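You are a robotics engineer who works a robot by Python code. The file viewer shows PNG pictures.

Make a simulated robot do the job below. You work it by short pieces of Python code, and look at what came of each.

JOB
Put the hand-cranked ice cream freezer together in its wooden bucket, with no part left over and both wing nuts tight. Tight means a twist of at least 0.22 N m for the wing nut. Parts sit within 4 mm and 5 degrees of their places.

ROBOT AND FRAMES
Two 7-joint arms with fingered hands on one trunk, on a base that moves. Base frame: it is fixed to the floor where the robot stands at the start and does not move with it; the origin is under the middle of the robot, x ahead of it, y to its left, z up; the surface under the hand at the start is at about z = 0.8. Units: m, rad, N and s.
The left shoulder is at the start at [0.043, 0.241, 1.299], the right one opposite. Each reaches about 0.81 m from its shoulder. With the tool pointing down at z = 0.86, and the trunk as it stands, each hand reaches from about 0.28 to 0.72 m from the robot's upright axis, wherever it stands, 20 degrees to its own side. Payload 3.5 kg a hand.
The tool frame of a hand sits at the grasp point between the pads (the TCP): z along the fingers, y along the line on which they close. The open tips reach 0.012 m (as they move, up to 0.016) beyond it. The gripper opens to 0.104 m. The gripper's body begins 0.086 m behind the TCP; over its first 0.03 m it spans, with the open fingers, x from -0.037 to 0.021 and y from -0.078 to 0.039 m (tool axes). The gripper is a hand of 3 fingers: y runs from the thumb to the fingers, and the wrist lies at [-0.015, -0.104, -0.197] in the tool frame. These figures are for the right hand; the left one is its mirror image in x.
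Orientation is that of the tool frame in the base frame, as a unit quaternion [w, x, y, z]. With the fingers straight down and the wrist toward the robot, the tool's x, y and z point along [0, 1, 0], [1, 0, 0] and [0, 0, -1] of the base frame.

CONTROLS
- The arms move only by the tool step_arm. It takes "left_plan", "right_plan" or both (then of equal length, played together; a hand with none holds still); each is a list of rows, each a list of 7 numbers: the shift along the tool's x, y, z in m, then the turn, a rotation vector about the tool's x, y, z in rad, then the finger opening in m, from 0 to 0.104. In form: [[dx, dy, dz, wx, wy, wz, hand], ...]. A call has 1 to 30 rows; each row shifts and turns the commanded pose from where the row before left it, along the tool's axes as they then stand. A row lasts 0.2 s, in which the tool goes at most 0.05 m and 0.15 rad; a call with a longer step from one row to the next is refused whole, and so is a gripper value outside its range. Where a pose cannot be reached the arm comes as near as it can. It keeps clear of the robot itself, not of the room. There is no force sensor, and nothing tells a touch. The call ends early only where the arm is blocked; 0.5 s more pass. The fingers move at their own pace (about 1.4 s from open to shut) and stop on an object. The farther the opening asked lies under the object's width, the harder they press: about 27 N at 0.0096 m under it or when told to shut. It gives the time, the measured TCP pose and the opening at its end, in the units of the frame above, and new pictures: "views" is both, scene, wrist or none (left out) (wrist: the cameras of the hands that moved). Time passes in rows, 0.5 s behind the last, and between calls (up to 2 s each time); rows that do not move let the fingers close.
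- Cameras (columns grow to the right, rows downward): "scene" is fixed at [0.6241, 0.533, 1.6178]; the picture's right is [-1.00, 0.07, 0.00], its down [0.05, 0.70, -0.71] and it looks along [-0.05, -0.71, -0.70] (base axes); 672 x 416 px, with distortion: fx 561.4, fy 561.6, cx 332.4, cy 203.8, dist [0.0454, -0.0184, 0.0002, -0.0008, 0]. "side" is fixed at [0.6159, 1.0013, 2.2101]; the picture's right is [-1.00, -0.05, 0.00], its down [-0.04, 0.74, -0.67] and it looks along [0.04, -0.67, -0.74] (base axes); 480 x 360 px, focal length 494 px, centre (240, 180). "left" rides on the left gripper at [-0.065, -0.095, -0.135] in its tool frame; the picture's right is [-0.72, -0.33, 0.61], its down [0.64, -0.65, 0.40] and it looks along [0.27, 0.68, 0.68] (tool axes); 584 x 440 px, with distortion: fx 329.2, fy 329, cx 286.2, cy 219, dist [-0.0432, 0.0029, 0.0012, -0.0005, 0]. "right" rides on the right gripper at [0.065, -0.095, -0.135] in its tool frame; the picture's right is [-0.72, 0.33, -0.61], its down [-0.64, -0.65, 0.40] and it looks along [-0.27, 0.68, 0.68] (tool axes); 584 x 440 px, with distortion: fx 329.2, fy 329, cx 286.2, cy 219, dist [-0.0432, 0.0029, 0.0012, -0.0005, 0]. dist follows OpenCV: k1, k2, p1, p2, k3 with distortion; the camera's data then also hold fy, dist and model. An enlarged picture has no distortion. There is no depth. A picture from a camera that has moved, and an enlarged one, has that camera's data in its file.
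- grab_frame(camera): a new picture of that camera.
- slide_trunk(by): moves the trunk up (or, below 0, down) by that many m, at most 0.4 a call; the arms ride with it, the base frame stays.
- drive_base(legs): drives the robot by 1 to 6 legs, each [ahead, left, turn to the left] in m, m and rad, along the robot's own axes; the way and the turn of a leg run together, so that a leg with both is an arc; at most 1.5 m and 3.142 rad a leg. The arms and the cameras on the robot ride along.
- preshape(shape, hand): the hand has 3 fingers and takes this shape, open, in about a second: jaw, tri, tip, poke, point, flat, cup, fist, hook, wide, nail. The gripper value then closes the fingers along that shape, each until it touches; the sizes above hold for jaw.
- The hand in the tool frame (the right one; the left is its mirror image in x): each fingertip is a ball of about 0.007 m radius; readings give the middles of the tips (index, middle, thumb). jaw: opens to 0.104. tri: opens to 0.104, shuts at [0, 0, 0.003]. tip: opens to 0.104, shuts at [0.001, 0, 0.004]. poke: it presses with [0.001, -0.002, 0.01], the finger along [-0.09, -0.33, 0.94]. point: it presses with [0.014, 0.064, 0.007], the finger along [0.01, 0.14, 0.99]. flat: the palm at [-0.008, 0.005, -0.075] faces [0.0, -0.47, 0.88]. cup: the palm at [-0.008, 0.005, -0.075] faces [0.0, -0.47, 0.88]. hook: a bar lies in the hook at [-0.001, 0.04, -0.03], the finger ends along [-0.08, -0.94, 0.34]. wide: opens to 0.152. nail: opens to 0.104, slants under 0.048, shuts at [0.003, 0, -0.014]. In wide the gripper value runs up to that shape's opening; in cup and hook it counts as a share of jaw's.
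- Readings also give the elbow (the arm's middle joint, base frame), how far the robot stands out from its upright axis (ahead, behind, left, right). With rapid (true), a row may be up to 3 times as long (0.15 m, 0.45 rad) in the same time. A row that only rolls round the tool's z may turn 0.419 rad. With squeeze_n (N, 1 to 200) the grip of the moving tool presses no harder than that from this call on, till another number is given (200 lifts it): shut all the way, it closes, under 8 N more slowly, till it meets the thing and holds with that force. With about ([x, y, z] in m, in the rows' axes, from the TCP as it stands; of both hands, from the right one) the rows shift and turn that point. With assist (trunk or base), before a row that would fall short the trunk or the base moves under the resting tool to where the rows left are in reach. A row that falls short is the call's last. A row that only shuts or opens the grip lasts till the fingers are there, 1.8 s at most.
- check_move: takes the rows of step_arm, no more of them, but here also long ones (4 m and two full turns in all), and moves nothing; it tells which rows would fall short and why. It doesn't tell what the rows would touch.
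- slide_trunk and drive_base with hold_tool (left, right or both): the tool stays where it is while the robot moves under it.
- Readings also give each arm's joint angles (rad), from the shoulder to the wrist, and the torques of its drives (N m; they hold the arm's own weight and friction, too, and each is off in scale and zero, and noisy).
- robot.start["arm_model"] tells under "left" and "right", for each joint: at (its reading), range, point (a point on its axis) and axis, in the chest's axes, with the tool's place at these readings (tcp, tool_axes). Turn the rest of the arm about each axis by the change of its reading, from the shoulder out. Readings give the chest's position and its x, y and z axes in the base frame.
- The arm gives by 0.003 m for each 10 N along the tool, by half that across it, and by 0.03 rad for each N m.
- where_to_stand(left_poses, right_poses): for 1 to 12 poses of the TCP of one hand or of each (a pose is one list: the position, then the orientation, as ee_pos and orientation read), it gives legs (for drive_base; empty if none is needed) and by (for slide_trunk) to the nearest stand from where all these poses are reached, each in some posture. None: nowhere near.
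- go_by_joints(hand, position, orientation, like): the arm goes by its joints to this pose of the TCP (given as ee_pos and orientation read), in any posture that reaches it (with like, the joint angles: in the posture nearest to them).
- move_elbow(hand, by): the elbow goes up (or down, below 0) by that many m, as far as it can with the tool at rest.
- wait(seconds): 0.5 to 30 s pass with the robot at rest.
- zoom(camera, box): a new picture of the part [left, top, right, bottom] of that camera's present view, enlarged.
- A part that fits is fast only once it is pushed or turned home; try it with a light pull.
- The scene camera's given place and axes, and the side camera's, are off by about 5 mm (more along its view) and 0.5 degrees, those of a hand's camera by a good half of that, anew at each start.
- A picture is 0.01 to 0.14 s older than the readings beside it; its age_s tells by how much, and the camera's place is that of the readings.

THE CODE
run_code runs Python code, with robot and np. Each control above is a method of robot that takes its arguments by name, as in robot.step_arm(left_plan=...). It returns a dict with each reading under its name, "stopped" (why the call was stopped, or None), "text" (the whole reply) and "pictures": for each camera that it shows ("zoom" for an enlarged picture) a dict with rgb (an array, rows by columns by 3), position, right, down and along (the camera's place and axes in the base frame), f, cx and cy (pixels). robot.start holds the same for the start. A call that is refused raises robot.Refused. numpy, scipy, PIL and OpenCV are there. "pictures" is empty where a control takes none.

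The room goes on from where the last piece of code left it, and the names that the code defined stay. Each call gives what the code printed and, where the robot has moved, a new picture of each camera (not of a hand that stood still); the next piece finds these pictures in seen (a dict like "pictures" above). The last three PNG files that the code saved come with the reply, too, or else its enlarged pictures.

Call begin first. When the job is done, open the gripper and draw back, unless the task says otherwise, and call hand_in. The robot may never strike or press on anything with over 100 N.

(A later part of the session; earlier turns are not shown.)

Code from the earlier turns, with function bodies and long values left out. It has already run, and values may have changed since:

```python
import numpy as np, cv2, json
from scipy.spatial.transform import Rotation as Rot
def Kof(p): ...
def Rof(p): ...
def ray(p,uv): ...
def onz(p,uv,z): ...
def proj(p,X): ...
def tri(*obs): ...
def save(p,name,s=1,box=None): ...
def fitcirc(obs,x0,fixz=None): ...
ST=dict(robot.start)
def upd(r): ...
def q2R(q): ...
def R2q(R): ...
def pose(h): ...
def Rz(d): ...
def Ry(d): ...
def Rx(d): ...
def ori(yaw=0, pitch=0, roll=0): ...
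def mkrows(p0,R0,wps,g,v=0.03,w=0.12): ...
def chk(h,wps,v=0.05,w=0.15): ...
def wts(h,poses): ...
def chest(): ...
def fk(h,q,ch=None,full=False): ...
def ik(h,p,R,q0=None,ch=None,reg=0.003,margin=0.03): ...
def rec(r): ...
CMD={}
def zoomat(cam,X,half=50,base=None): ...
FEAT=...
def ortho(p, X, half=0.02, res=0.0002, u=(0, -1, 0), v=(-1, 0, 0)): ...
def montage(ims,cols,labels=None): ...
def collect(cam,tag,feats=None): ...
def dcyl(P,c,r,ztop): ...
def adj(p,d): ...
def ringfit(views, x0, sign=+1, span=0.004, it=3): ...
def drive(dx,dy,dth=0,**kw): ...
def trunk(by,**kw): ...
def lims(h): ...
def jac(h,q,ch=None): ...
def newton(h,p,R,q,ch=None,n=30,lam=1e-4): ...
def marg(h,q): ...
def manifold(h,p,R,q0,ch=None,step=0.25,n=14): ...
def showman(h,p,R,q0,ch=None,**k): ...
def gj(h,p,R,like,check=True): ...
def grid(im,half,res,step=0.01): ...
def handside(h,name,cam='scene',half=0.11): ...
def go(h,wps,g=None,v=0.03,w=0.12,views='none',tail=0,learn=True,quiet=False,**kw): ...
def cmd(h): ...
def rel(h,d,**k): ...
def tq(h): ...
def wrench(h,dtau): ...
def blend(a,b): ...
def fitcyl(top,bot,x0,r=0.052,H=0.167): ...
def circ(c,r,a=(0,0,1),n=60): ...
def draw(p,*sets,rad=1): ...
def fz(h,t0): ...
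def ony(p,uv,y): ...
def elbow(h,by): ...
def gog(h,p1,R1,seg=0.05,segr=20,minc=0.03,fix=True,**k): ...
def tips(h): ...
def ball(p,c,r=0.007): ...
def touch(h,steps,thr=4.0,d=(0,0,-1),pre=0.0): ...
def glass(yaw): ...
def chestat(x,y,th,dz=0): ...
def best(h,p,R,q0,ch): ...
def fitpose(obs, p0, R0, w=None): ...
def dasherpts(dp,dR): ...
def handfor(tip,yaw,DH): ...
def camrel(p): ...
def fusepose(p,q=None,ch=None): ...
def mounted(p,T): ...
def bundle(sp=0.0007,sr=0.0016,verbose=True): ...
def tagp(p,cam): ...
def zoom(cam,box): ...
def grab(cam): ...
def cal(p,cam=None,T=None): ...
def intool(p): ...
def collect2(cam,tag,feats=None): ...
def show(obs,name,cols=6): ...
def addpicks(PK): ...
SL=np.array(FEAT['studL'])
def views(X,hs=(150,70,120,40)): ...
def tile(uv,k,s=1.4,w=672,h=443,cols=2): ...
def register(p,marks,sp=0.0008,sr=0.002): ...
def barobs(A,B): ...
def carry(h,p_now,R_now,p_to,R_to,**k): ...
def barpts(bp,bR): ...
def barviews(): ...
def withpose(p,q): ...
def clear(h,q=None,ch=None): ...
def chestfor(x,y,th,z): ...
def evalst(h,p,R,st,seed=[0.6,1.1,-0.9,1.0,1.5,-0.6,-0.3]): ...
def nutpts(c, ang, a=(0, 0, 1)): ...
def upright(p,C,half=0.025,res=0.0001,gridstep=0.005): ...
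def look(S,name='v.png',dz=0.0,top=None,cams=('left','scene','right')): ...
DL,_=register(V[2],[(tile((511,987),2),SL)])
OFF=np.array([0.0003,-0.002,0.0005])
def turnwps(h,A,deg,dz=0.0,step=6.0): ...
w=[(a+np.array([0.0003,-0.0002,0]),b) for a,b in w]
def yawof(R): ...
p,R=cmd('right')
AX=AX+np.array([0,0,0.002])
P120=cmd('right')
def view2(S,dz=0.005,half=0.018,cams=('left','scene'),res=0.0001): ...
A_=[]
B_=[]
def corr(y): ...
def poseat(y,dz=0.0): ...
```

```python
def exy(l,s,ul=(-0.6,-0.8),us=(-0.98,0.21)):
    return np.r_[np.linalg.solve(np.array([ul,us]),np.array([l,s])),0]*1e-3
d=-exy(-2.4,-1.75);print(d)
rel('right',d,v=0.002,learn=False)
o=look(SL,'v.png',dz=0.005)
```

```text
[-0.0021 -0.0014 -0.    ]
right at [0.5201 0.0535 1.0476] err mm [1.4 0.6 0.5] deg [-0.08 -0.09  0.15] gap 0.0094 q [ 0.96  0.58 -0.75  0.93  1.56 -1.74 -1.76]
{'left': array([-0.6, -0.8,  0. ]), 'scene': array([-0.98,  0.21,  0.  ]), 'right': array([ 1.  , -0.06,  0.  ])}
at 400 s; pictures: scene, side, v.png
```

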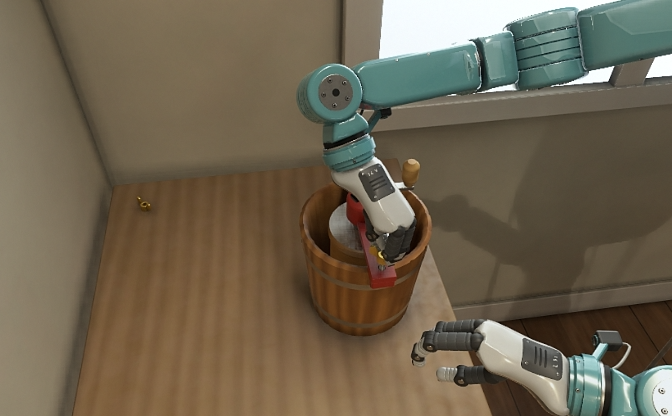

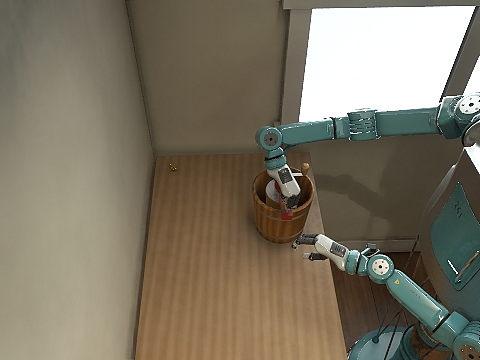

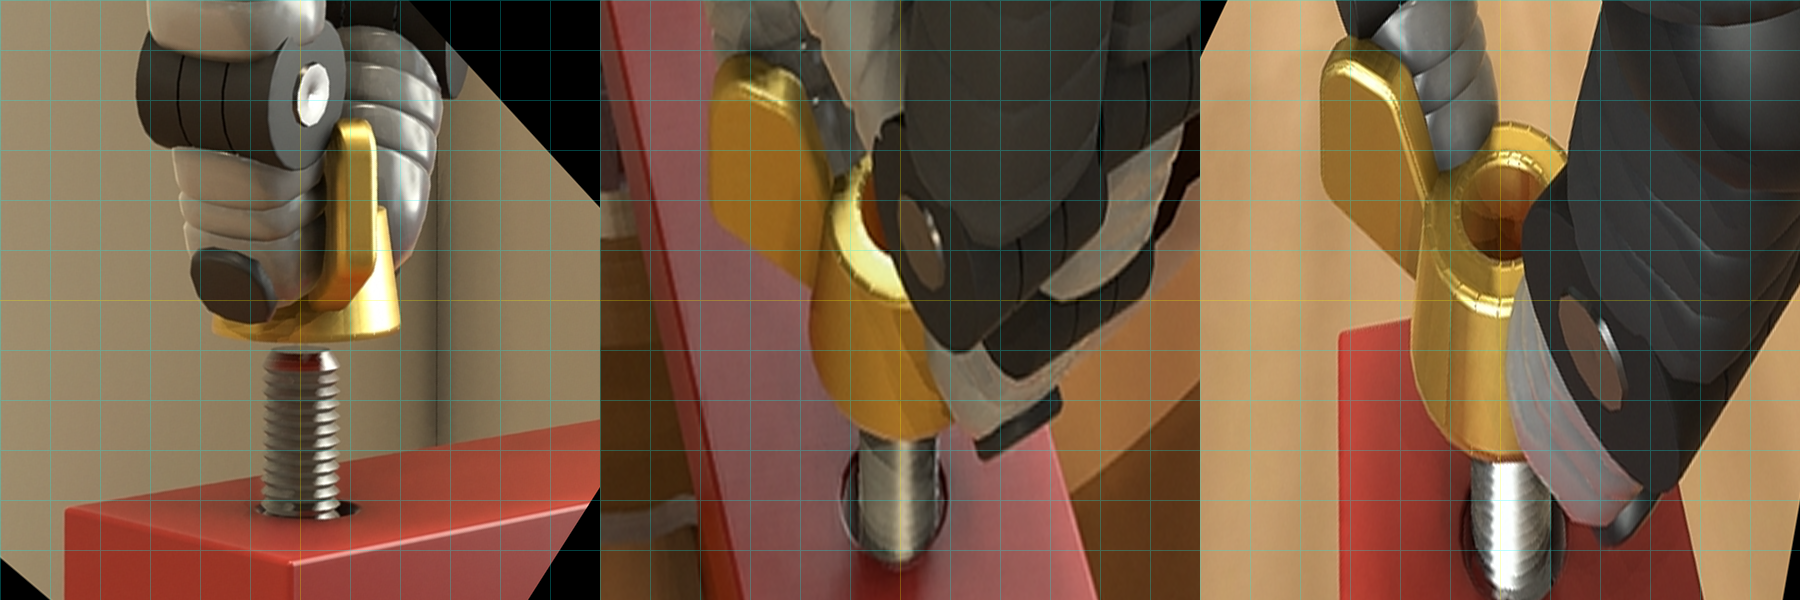

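```python
rel('right',np.array([0.0003,0.0002,0]),v=0.002,learn=False)
T0=tq('right')
A_=[];B_=[]
for k in range(4):
    rel('right',[0,0,-0.001],v=0.002,learn=False,quiet=True)
    f=fz('right',T0);print(cmd('right')[0].round(4),pose('right')[0],f.round(1),ST['right_finger_gap'])
    a,b=view2(SL);A_.append(a);B_.append(b)
    if f[2]>3: break
save(montage(A_+B_,len(A_)),'v.png')
```

```text
right at [0.5201 0.0534 1.0475] err mm [1.1 0.3 0.4] deg [-0.08 -0.09  0.15] gap 0.0094 q [ 0.96  0.58 -0.75  0.93  1.56 -1.74 -1.76]
[0.519  0.0531 1.0461] [0.5216 0.0532 1.0451] [-0.4 -0.8 -0.1] 0.0094
[0.519  0.0531 1.0451] [0.5202 0.0545 1.045 ] [ 0.8  0.3 -0.2] 0.0094
[0.519  0.0531 1.0441] [0.5202 0.0544 1.045 ] [ 0.5  0.5 -0.2] 0.0094
[0.519  0.0531 1.0431] [0.5196 0.0528 1.0426] [ 0.4 -0.6  0.8] 0.0094
at 402 s; pictures: scene, right, side, v.png
```

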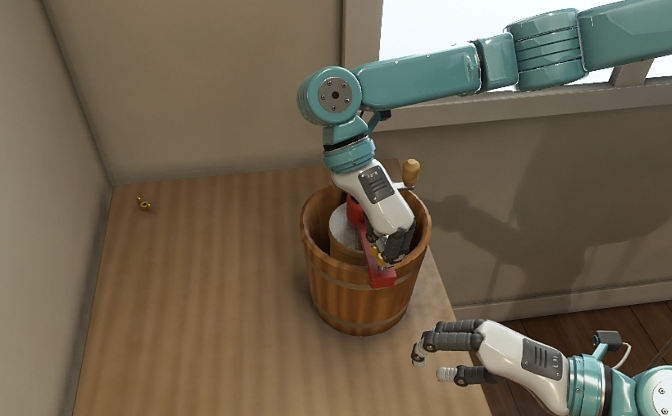

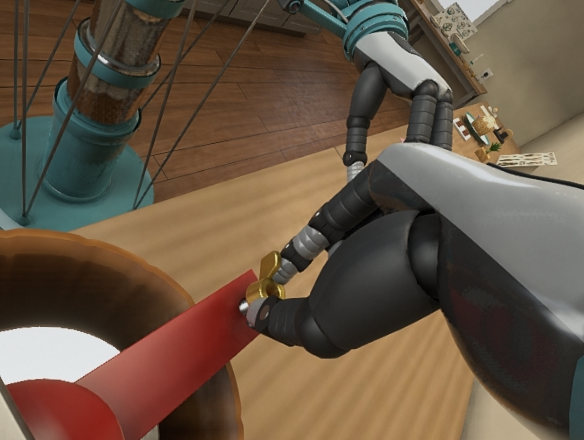

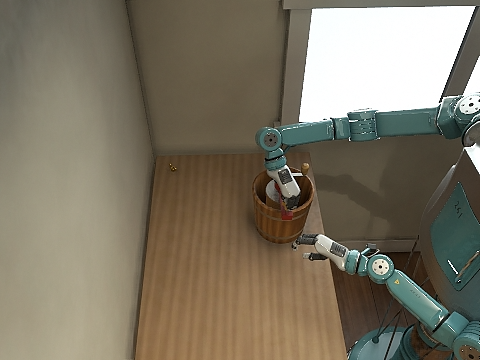

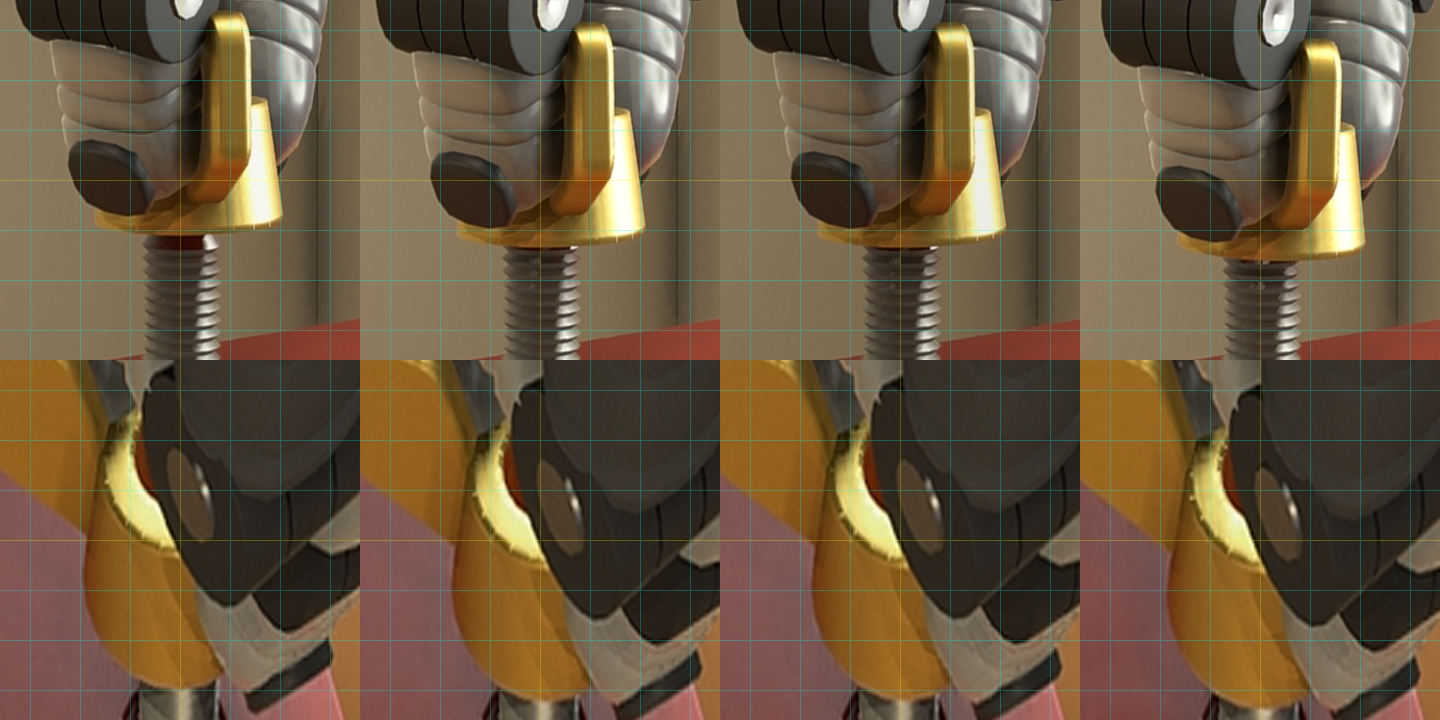

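```python
rel('right',-exy(0.7,0.1),v=0.002,learn=False)
A_=[];B_=[]
for k in range(4):
    rel('right',[0,0,-0.001],v=0.002,learn=False,quiet=True)
    f=fz('right',T0);print(cmd('right')[0].round(4),pose('right')[0],f.round(1),ST['right_finger_gap'])
    a,b=view2(SL);A_.append(a);B_.append(b)
    if f[2]>2.2: break
save(montage(A_+B_,len(A_)),'v.png')
```

```text
right at [0.5196 0.0542 1.0421] err mm [ 0.4  0.4 -1. ] deg [-0.08 -0.09  0.15] gap 0.0094 q [ 0.96  0.57 -0.75  0.91  1.56 -1.73 -1.78]
[0.5192 0.0538 1.0421] [0.5207 0.0546 1.042 ] [ 0.7  0.6 -0.2] 0.0094
[0.5192 0.0538 1.0411] [0.5203 0.0544 1.0411] [-0.3 -0.8  0. ] 0.0094
[0.5192 0.0538 1.0401] [0.5206 0.0533 1.0395] [ 0.  -0.9  1.1] 0.0094
[0.5192 0.0538 1.0391] [0.5203 0.0534 1.0377] [ 0.6  0.5 -0.3] 0.0094
at 404 s; pictures: scene, right, side, v.png
```

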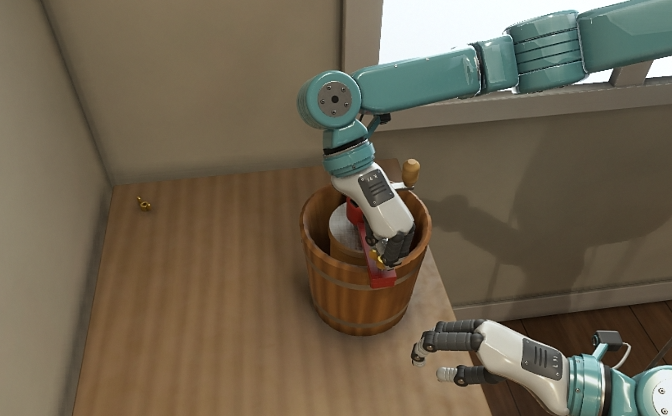

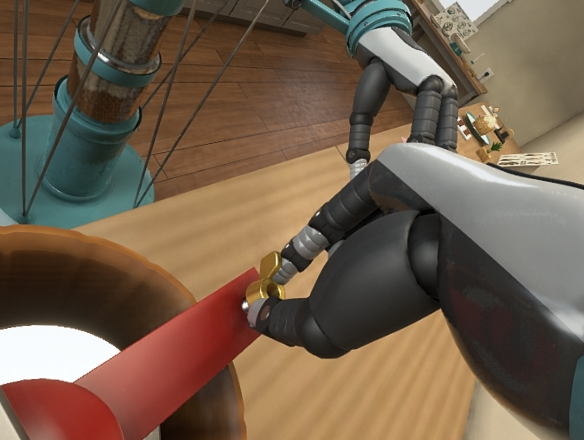

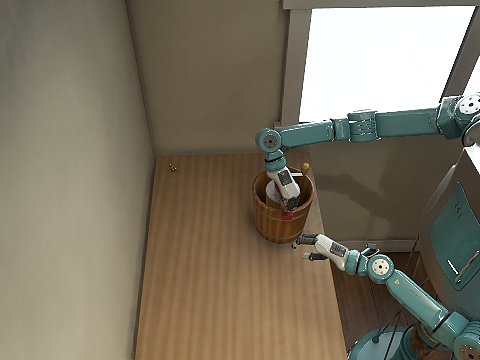

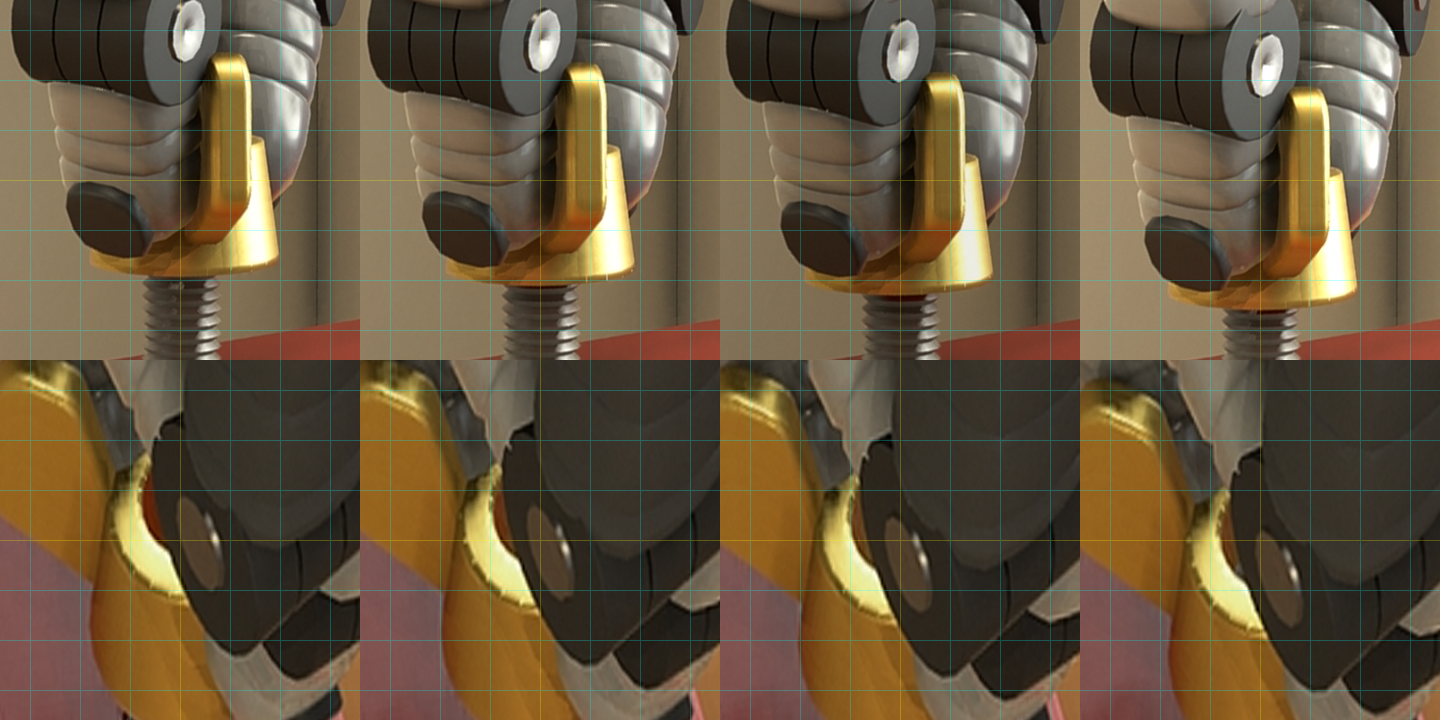

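```python
A_=[];B_=[]
for k in range(4):
    rel('right',[0,0,-0.001],v=0.002,learn=False,quiet=True)
    f=fz('right',T0);print(cmd('right')[0].round(4),pose('right')[0],f.round(1),ST['right_finger_gap'])
    a,b=view2(SL,dz=-0.002);A_.append(a);B_.append(b)
    if f[2]>2.2: break
save(montage(A_+B_,len(A_)),'v.png')
```

```text
[0.5192 0.0538 1.0381] [0.5208 0.0541 1.0373] [ 0.2 -0.8  1. ] 0.0094
[0.5192 0.0538 1.0371] [0.5199 0.0547 1.0366] [ 0.2 -0.8  1.2] 0.0094
[0.5192 0.0538 1.0361] [0.5205 0.0534 1.0359] [ 0.3 -0.8  1. ] 0.0094
[0.5192 0.0538 1.0351] [0.5204 0.0535 1.0359] [ 0.6 -0.6  0.1] 0.0094
at 406 s; pictures: scene, right, side, v.png
```

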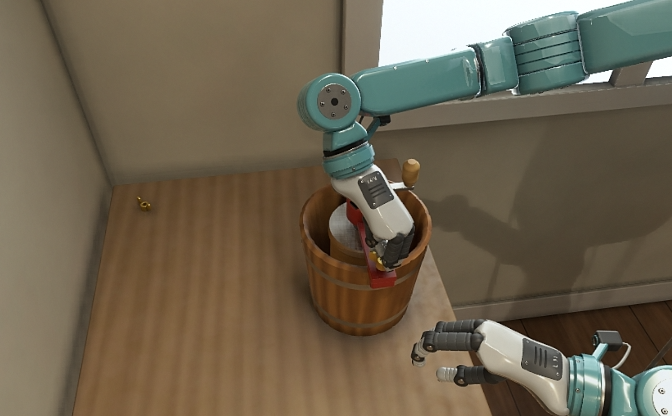

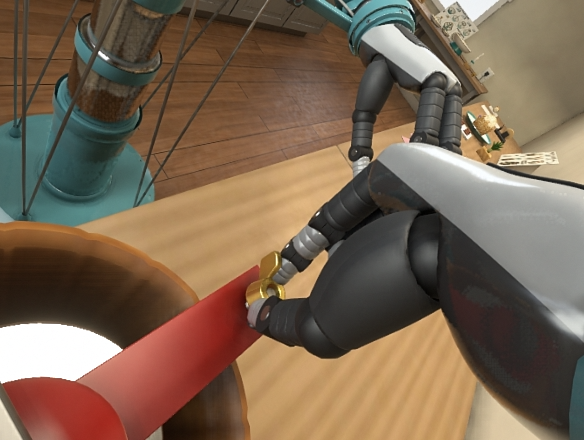

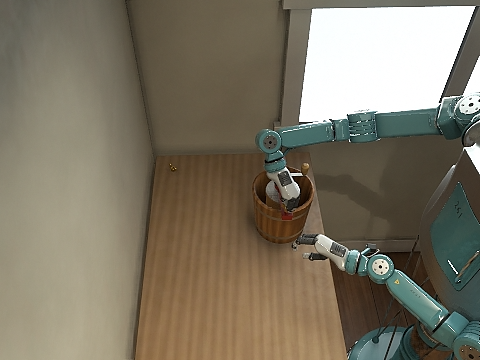

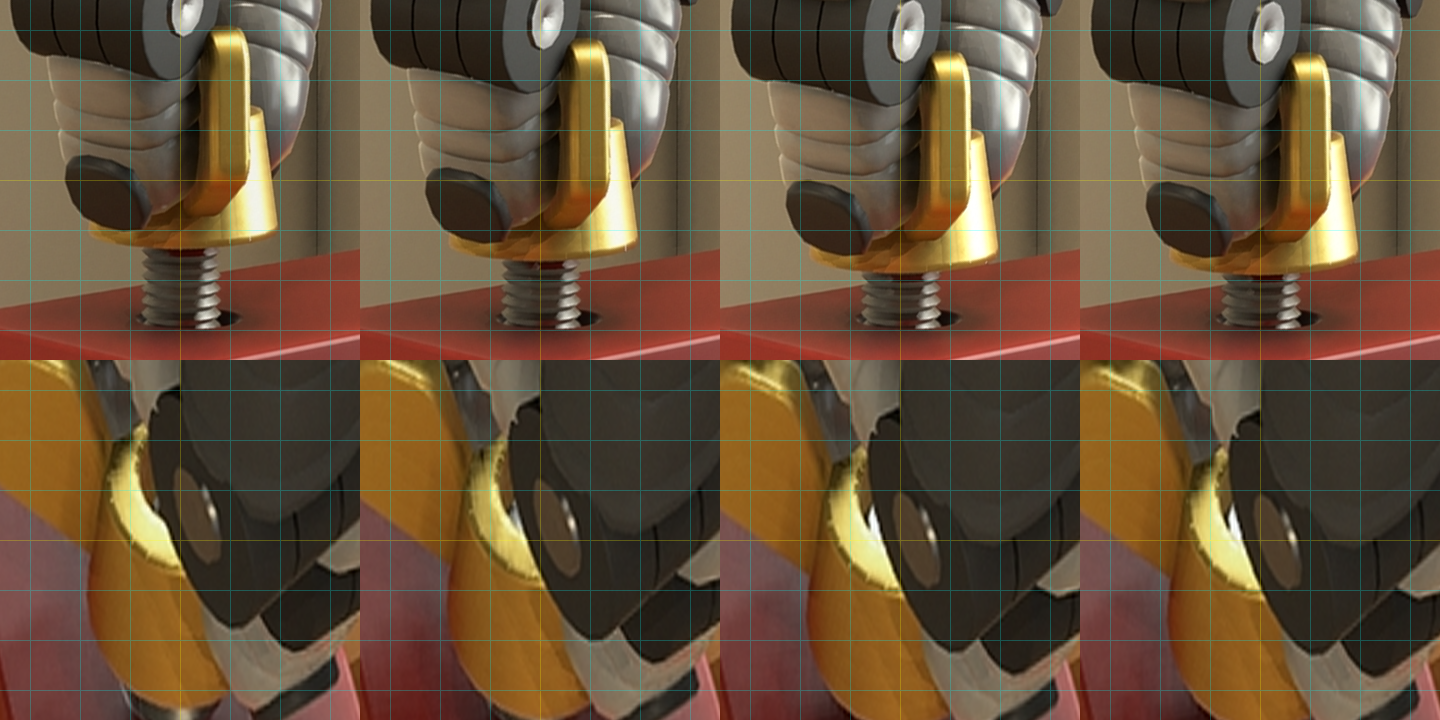

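```python
A_=[];B_=[]
for k in range(4):
    rel('right',[0,0,-0.001],v=0.002,learn=False,quiet=True)
    f=fz('right',T0);print(cmd('right')[0].round(4),pose('right')[0],f.round(1),ST['right_finger_gap'])
    a,b=view2(SL,dz=-0.002);A_.append(a);B_.append(b)
    if f[2]>2.2: break
save(montage(A_+B_,len(A_)),'v.png')
```

```text
[0.5192 0.0538 1.0341] [0.521  0.0534 1.0329] [ 1.  -0.8 -0.7] 0.0092
[0.5192 0.0538 1.0331] [0.5211 0.0537 1.0326] [-0.2 -2.4  2.5] 0.0092
at 407 s; pictures: scene, side, v.png
```

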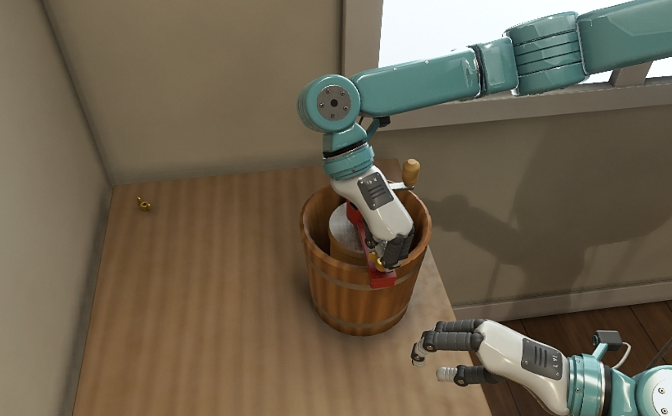

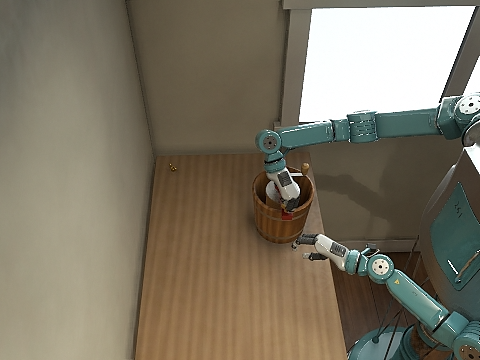

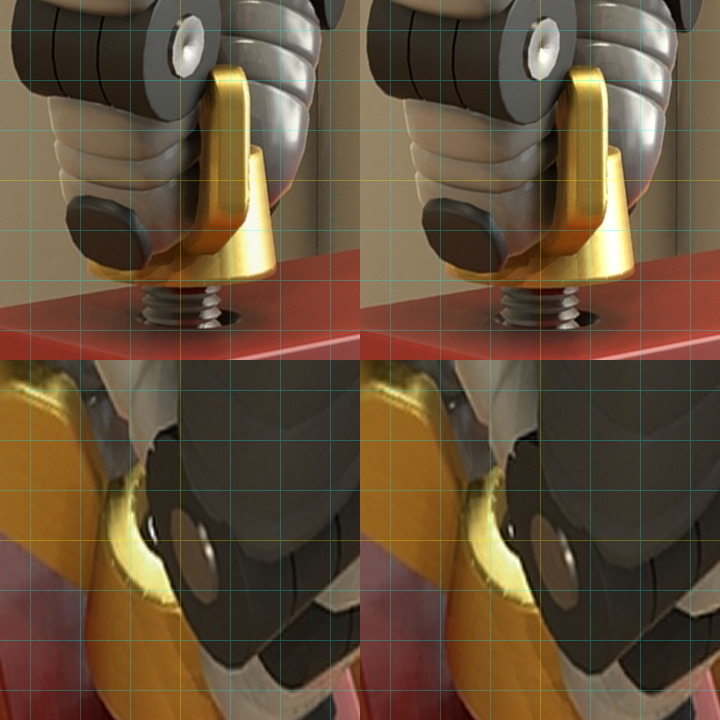

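```python
def axis_now(h='right',off=None):
    p,R=cmd(h);return p+R@(OFF if off is None else off)
A_=[];B_=[]
for k in range(4):
    go('right',turnwps('right',axis_now(),-45,dz=-0.00016),v=0.01,w=0.12,learn=False)
    a,b=view2(SL,dz=-0.002);A_.append(a);B_.append(b);print(round(yawof(cmd('right')[1]),1),tq('right'))
save(montage(A_+B_,len(A_)),'v.png')
```

```text
right at [0.5213 0.0538 1.0343] err mm [0.5 0.1 1.4] deg [-0.21  0.02  0.17] gap 0.0094 q [ 0.64  0.8  -0.61  1.42  1.5  -1.21 -0.96]
75.0 [10.1   5.05  5.71  2.05  0.44  0.21  0.13]
right at [0.5229 0.0546 1.0333] err mm [1.1 2.  0.6] deg [ 0.3  -0.1  -0.01] gap 0.0116 q [ 0.4   0.86 -0.53  1.81  0.83 -1.    0.18]
30.0 [9.78 5.06 6.73 2.68 0.04 0.71 0.12]
right at [0.523  0.0522 1.0329] err mm [1.2 1.1 0.3] deg [-0.27 -0.18  0.19] gap 0.0099 q [ 0.36  0.61 -0.5   1.92  0.15 -1.49  0.98]
-15.0 [ 9.48  3.66  4.7   2.52 -0.46  0.12  0.1 ]
right at [0.5233 0.0526 1.0334] err mm [2.6 2.6 1. ] deg [ 0.08  0.09 -0.1 ] gap 0.01 q [ 0.49  0.3  -0.49  1.68 -0.23 -1.95  1.47]
-60.0 [ 9.75 -0.43  2.32  2.55  0.05 -0.14  0.09]
at 415 s; pictures: scene, right, side, v.png
```

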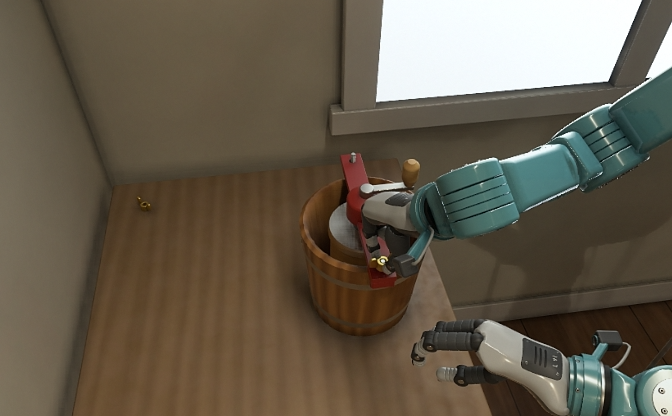

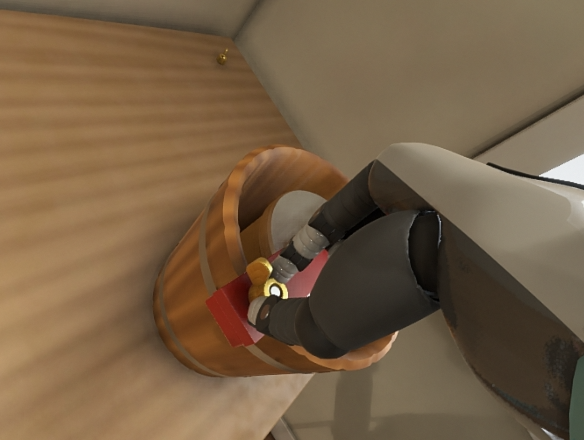

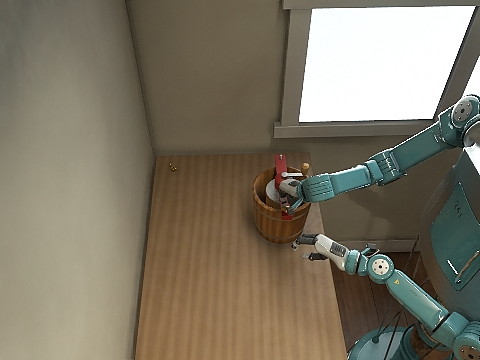

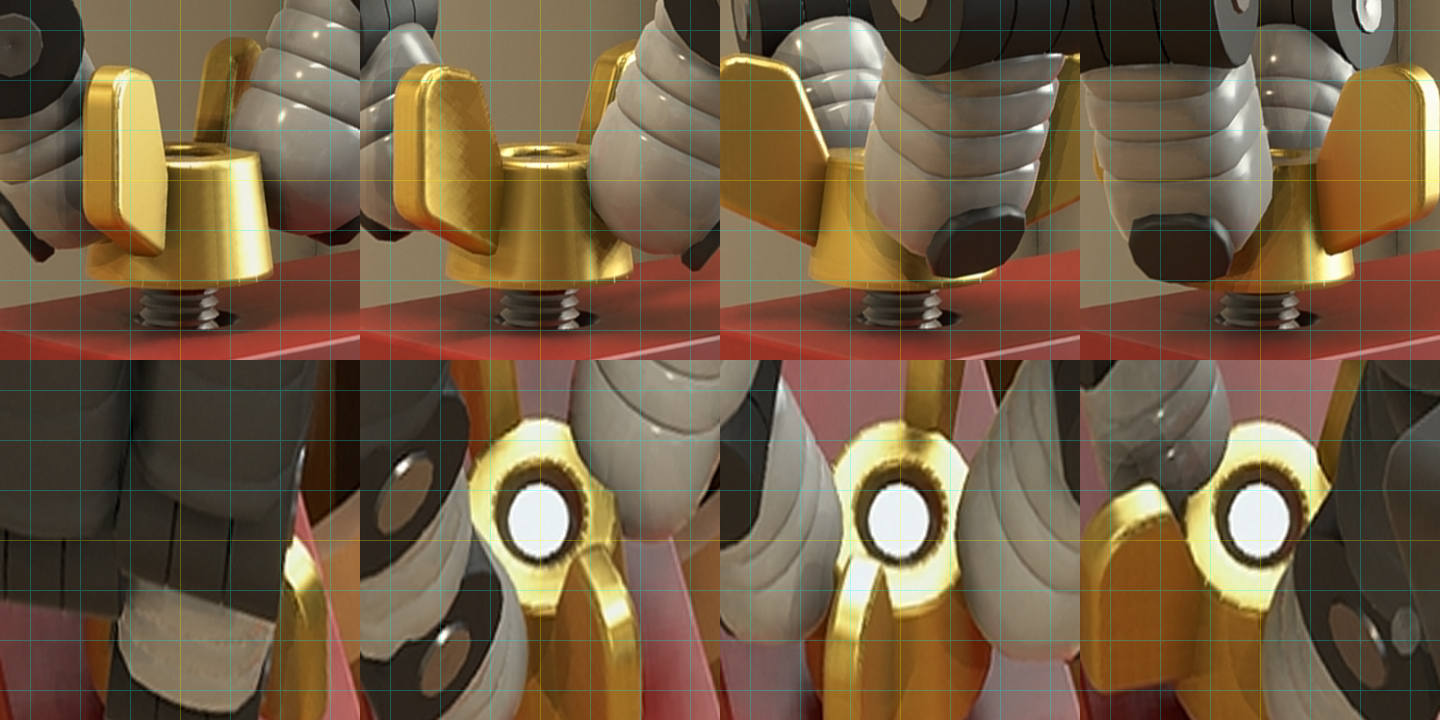

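```python
AL=np.array([0.5213,0.0519])
R120=P120[1].copy()
def spose(A,y,z):
    R=Rz(y-120)@R120;return (np.array([A[0],A[1],z])-R@np.array([OFF[0],OFF[1],0]),R)
def sweep(A,y1,z1=None,seg=45,gain=0.5,w=0.12,h='right',quiet=True,cb=None,**kw):
    p,R=cmd(h);y0=yawof(R);z0=p[2]
    if z1 is None: z1=z0
    n=max(1,int(np.ceil(abs(y1-y0)/seg-1e-3)))
    for i in range(n):
        ya=y0+(y1-y0)*i/n;yb=y0+(y1-y0)*(i+1)/n;za=z0+(z1-z0)*i/n;zb=z0+(z1-z0)*(i+1)/n
        m=max(1,int(np.ceil(abs(yb-ya)/np.degrees(w*0.95))))
        wps=[spose(A,ya+(yb-ya)*j/m,za+(zb-za)*j/m) for j in range(1,m+1)]
        r=go(h,wps,v=0.01,w=w,learn=False,quiet=True,**kw)
        if r.get('bad'): print('BAD');return False
        P,RR=pose(h);pe,Re=wps[-1];e=P-pe;er=Rot.from_matrix(RR@Re.T).as_rotvec()
        CMD[h]=(pe+gain*e,Rot.from_rotvec(er*np.array([0.3,0.3,0])).as_matrix()@Re)
        print(f'{yb:6.1f} err',(e*1000).round(1),np.degrees(er).round(1),'gap',ST[h+'_finger_gap'],'tq',tq(h))
        if cb and cb(yb): return False
    return True
print([ (np.round(j['range'],2)) for j in robot.start['arm_model']['right']['joints']] if 'joints' in robot.start['arm_model']['right'] else robot.start['arm_model']['right'])
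go('right',[],g=0.052,tail=2,learn=False)
A_=[];B_=[]
a,b=view2(SL,dz=-0.002,half=0.03,res=0.00015);A_.append(a);B_.append(b)
save(montage(A_+B_,2),'v.png');print(tips('right'))
```

```text
{'at': [0.92974, 0.60039, -0.43668, 2.16787, 0.71175, -2.00765, 0.73286], 'range': [[-1.15192, 2.96706], [-0.40143, 2.56563], [-2.56563, 2.56563], [0.03491, 2.51327], [-2.86234, 2.86234], [-2.00713, 2.00713], [-3.00197, 3.00197]], 'point': [[0.02, -0.1735, 0.0], [0.02, -0.2405, 0.0], [0.0798, -0.2916, -0.0446], [0.2405, -0.4009, -0.1321], [0.289, -0.3547, -0.0667], [0.3334, -0.2399, 0.0772], [0.3693, -0.2399, 0.0355]], 'axis': [[0.0, -1.0, 0.0], [-0.598, 0.0, -0.8015], [0.6613, -0.565, -0.4935], [-0.1574, -0.7477, 0.6451], [0.2347, 0.6062, 0.7599], [0.5074, -0.7432, 0.4361], [0.6519, 0.0001, -0.7583]], 'slides': [False, False, False, False, False, False, False], 'tcp': [0.4503, -0.2248, -0.1129], 'tool_axes': [[-0.0001, 1.0, 0.0], [0.9979, 0.0001, 0.0643], [0.0643, 0.0, -0.9979]]}
right at [0.5222 0.0521 1.0319] err mm [ 1.5  2.1 -0.5] deg [-0.06  0.17 -0.11] gap 0.0512 q [ 0.49  0.3  -0.49  1.68 -0.23 -1.95  1.47]
[[0.539  0.0232 1.0284]
 [0.5107 0.0517 1.0796]
 [0.5049 0.0813 1.0276]]
at 417 s; pictures: scene, right, side, v.png
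```

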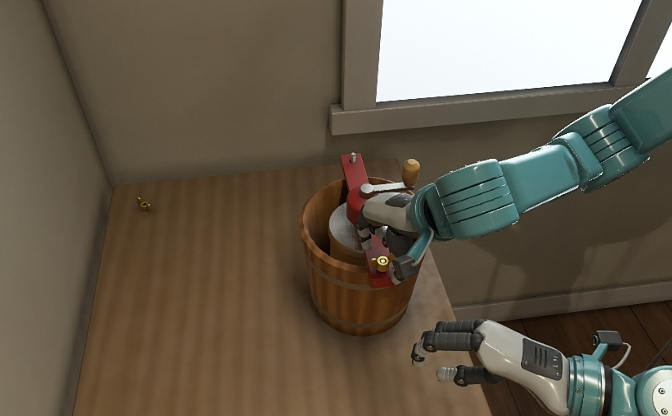

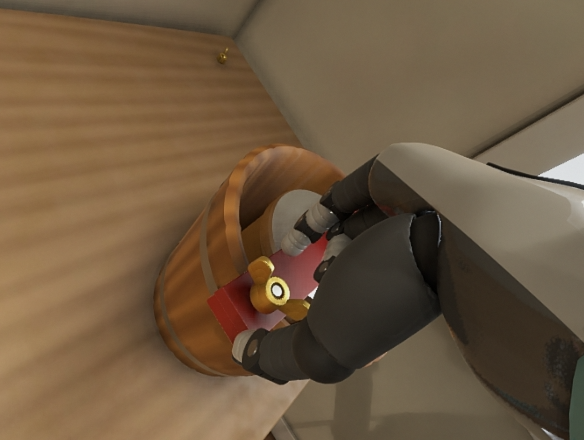

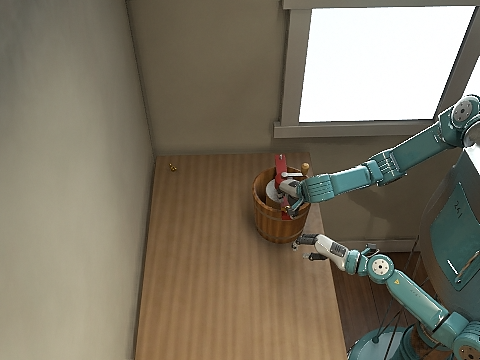

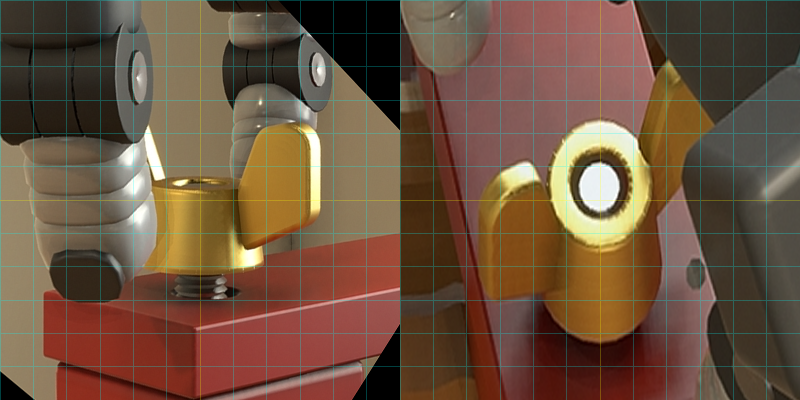

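```python
p,R=cmd('right');P,RR=pose('right');CMD['right']=(p+0.8*np.array([0.002,0.0022,0]),R)
sweep(AL,116,1.0325,seg=60)
o=look(SL,'v.png',dz=-0.002)
```

```text
-1.3 err [ 0.6 -0.6 -1.2] [-0.3 -0.2  0.2] gap 0.0511 tq [ 8.97  4.75  5.49  2.46 -0.27  0.53  0.08]
  57.3 err [ 0.2 -1.2  3. ] [0.2 0.  0.2] gap 0.0511 tq [10.76  5.46  6.51  2.06  0.27  0.36  0.09]
 116.0 err [-0.9 -0.   0.3] [ 0.1  0.1 -0.1] gap 0.0511 tq [14.71  3.12  4.36  1.71  0.48 -0.3   0.06]
{'left': array([-0.6, -0.8,  0. ]), 'scene': array([-0.98,  0.21,  0.  ]), 'right': array([ 0.99, -0.13,  0.  ])}
at 423 s; pictures: scene, right, side, v.png
```

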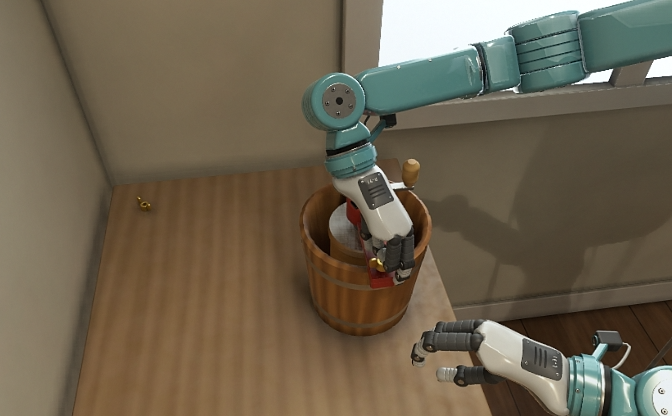

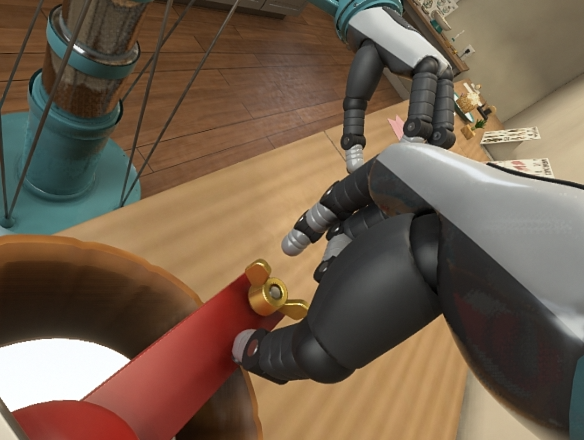

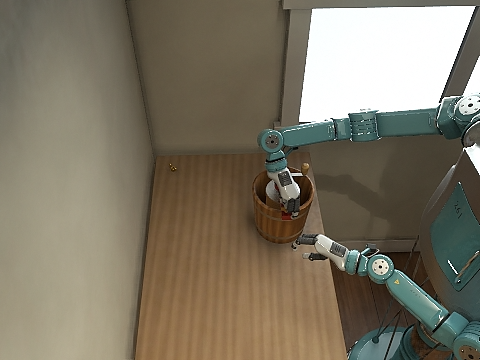

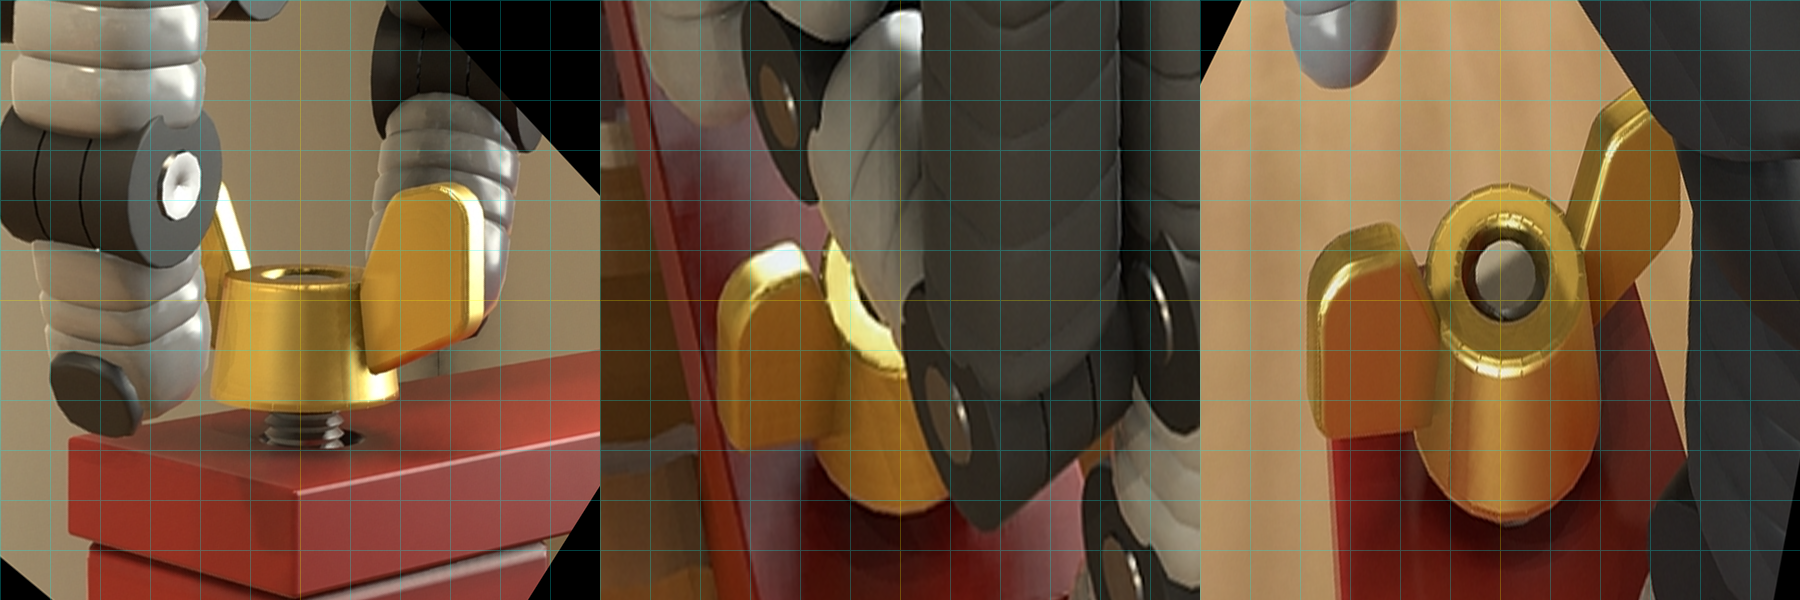

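```python
def close(h='right',sq=12):
    go(h,[],g=0.0,tail=1,learn=False,quiet=True,squeeze_n=sq)
    g0=ST[h+'_finger_gap']
    for i in range(6):
        go(h,[],tail=2,learn=False,quiet=True);g1=ST[h+'_finger_gap']
        if abs(g1-g0)<0.0004: break
        g0=g1
    print('closed gap',g1,'tq',tq(h),ST[h+'_fingertips'])
go('right',[spose(AL,116,1.0320)],v=0.003,learn=False)
close(sq=12)
A_=[];B_=[]
def cbv(y):
    a,b=view2(SL,dz=-0.004);A_.append(a);B_.append(b)
cbv(0)
sweep(AL,-64,1.0314,cb=cbv)
save(montage(A_+B_,len(A_)),'v.png')
```

```text
right at [0.5199 0.0529 1.03  ] err mm [-0.8 -0.9 -2.1] deg [0.03 0.22 0.01] gap 0.0511 q [ 0.93  0.6  -0.76  0.93  1.58 -1.67 -1.72]
closed gap 0.0113 tq [14.54  3.62  4.95  1.85  0.45 -0.12  0.07] [[0.0011, 0.01, 0.0038], [-0.0095, -0.0032, -0.0578], [-0.0004, -0.0158, 0.0023]]
  71.0 err [-3.5  1.8 -0.9] [-0.3  0.5  0. ] gap 0.0108 tq [12.41  7.2   8.45  1.75 -0.13  1.15 -0.03]
  26.0 err [ 1.   2.1 -1.3] [ 0.6 -0.1  0.1] gap 0.0108 tq [11.43  9.8   9.27  0.95 -1.37  0.17 -0.1 ]
 -19.0 err [2.3 2.3 0.5] [ 0.2 -0.6  0.3] gap 0.0104 tq [10.14  6.74  6.71  1.83 -1.42 -0.92 -0.09]
 -64.0 err [ 3.4 -0.1 -0.2] [ 0.2 -0.5  0.2] gap 0.0097 tq [10.36  3.31  3.94  2.16 -1.04 -1.35 -0.08]
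at 434 s; pictures: scene, right, side, v.png
```

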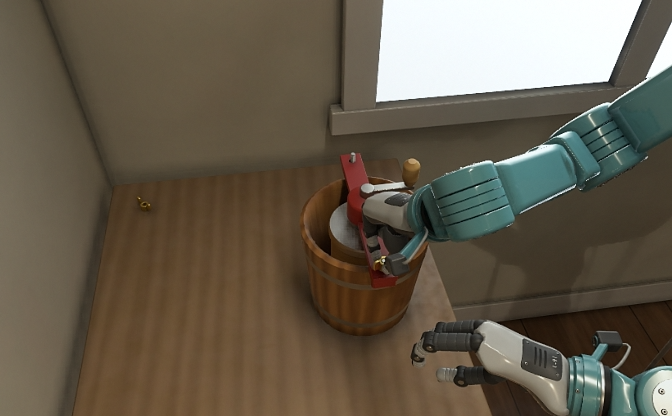

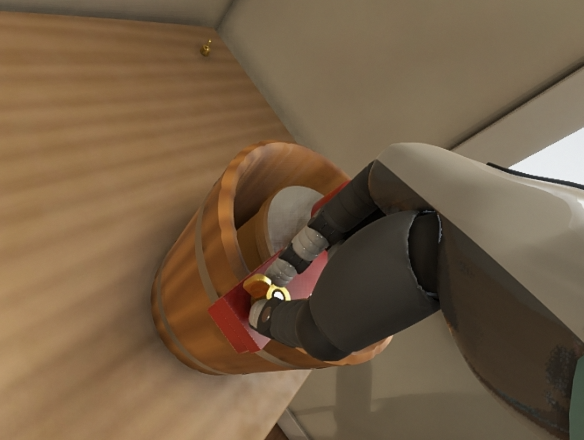

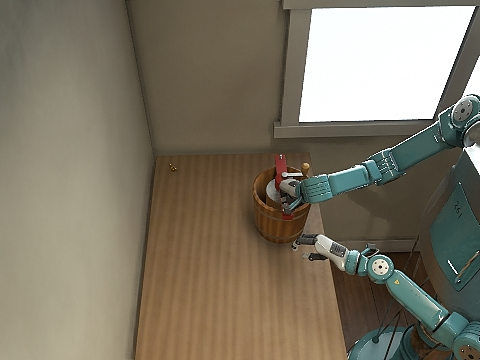

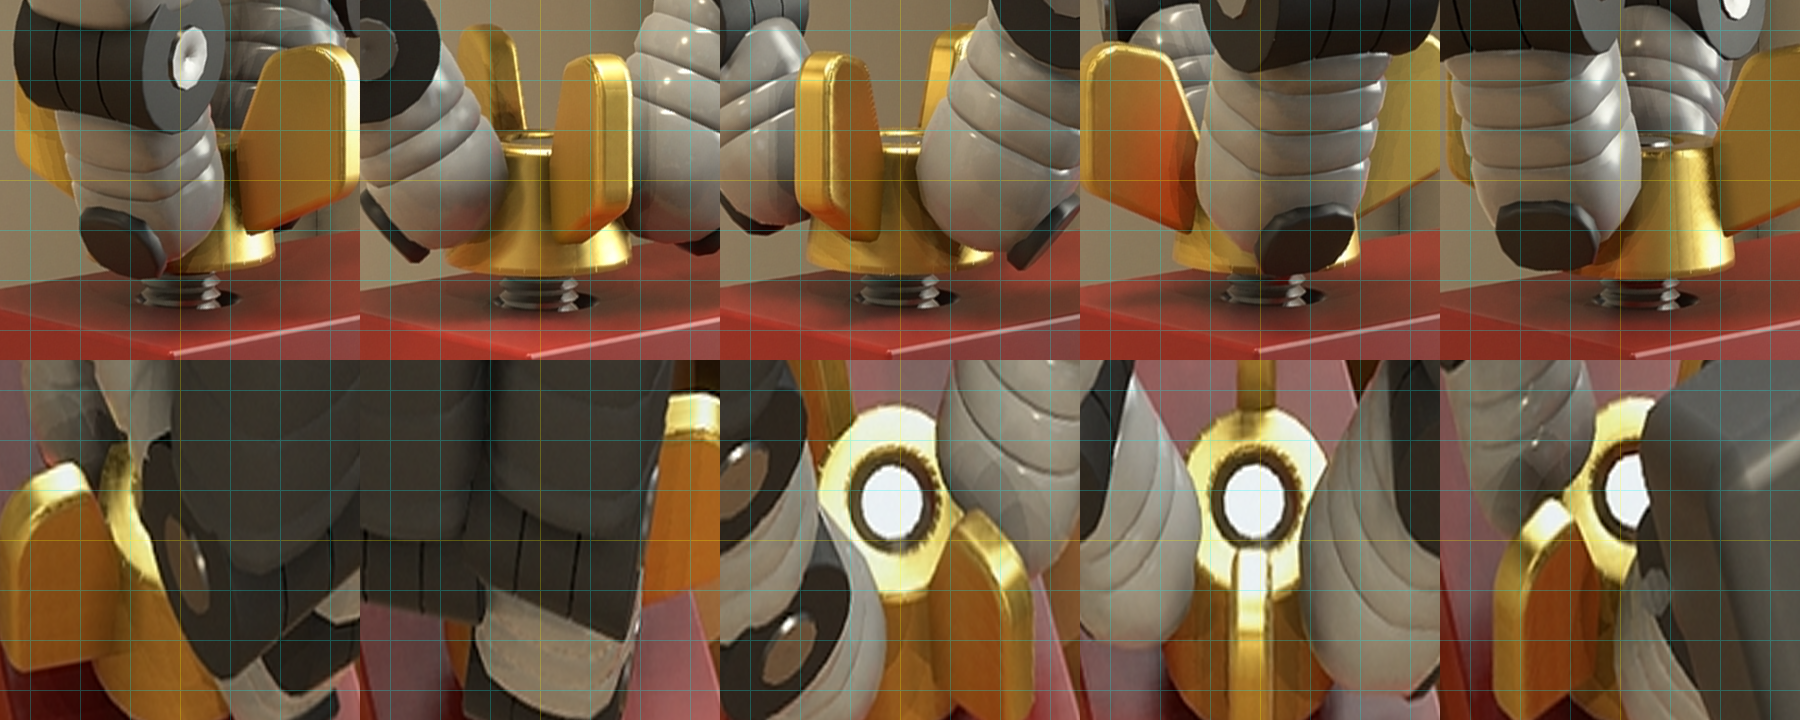

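```python
go('right',[],g=0.052,tail=2,learn=False)
print(FEAT)
o=look(SL,'v.png',dz=-0.002);print(tq('right'))
```

```text
right at [0.5216 0.0469 1.0314] err mm [-2. -3.  0.] deg [-0.29  0.36  0.11] gap 0.052 q [ 0.5   0.3  -0.51  1.66 -0.22 -1.98  1.53]
{'nut1': [np.float64(0.7635272130520102), np.float64(-0.17656586425657358), np.float64(0.8120374757407867)], 'nut2': [np.float64(0.9479573286973725), np.float64(-0.30104016160378455), np.float64(0.8124848712170127)], 'lid': [np.float64(0.8688290535659161), np.float64(-0.19538460959225293), np.float64(0.830453504057052)], 'studR': [np.float64(0.5408965108903504), np.float64(-0.17594569863044252), np.float64(1.029450963172824)], 'studL': [np.float64(0.5210632001681482), np.float64(0.052325776564945345), np.float64(1.030187105010236)], 'holeF': [np.float64(0.7346213899696928), np.float64(-0.31410769403922706), np.float64(0.8099035086201566)], 'cap': [np.float64(0.6237341483018507), np.float64(-0.33513045710594935), np.float64(0.8575931947247062)], 'holeN': [0.511, -0.358, 0.8108], 'tip': [np.float64(0.5299629756074165), np.float64(-0.07613716849824852), np.float64(1.0192391669535883)], 'tip2': [np.float64(0.531843557417874), np.float64(-0.06004708244021564), np.float64(1.019776960829677)], 'hub': [np.float64(0.5320213296796291), np.float64(-0.06008315646166033), np.float64(0.9992165032255522)]}
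{'left': array([-0.6, -0.8,  0. ]), 'scene': array([-0.98,  0.21,  0.  ]), 'right': array([-0.99,  0.13,  0.  ])}
[11.84  0.58  2.9   3.   -0.51  0.05  0.08]
at 435 s; pictures: scene, right, side, v.png
```

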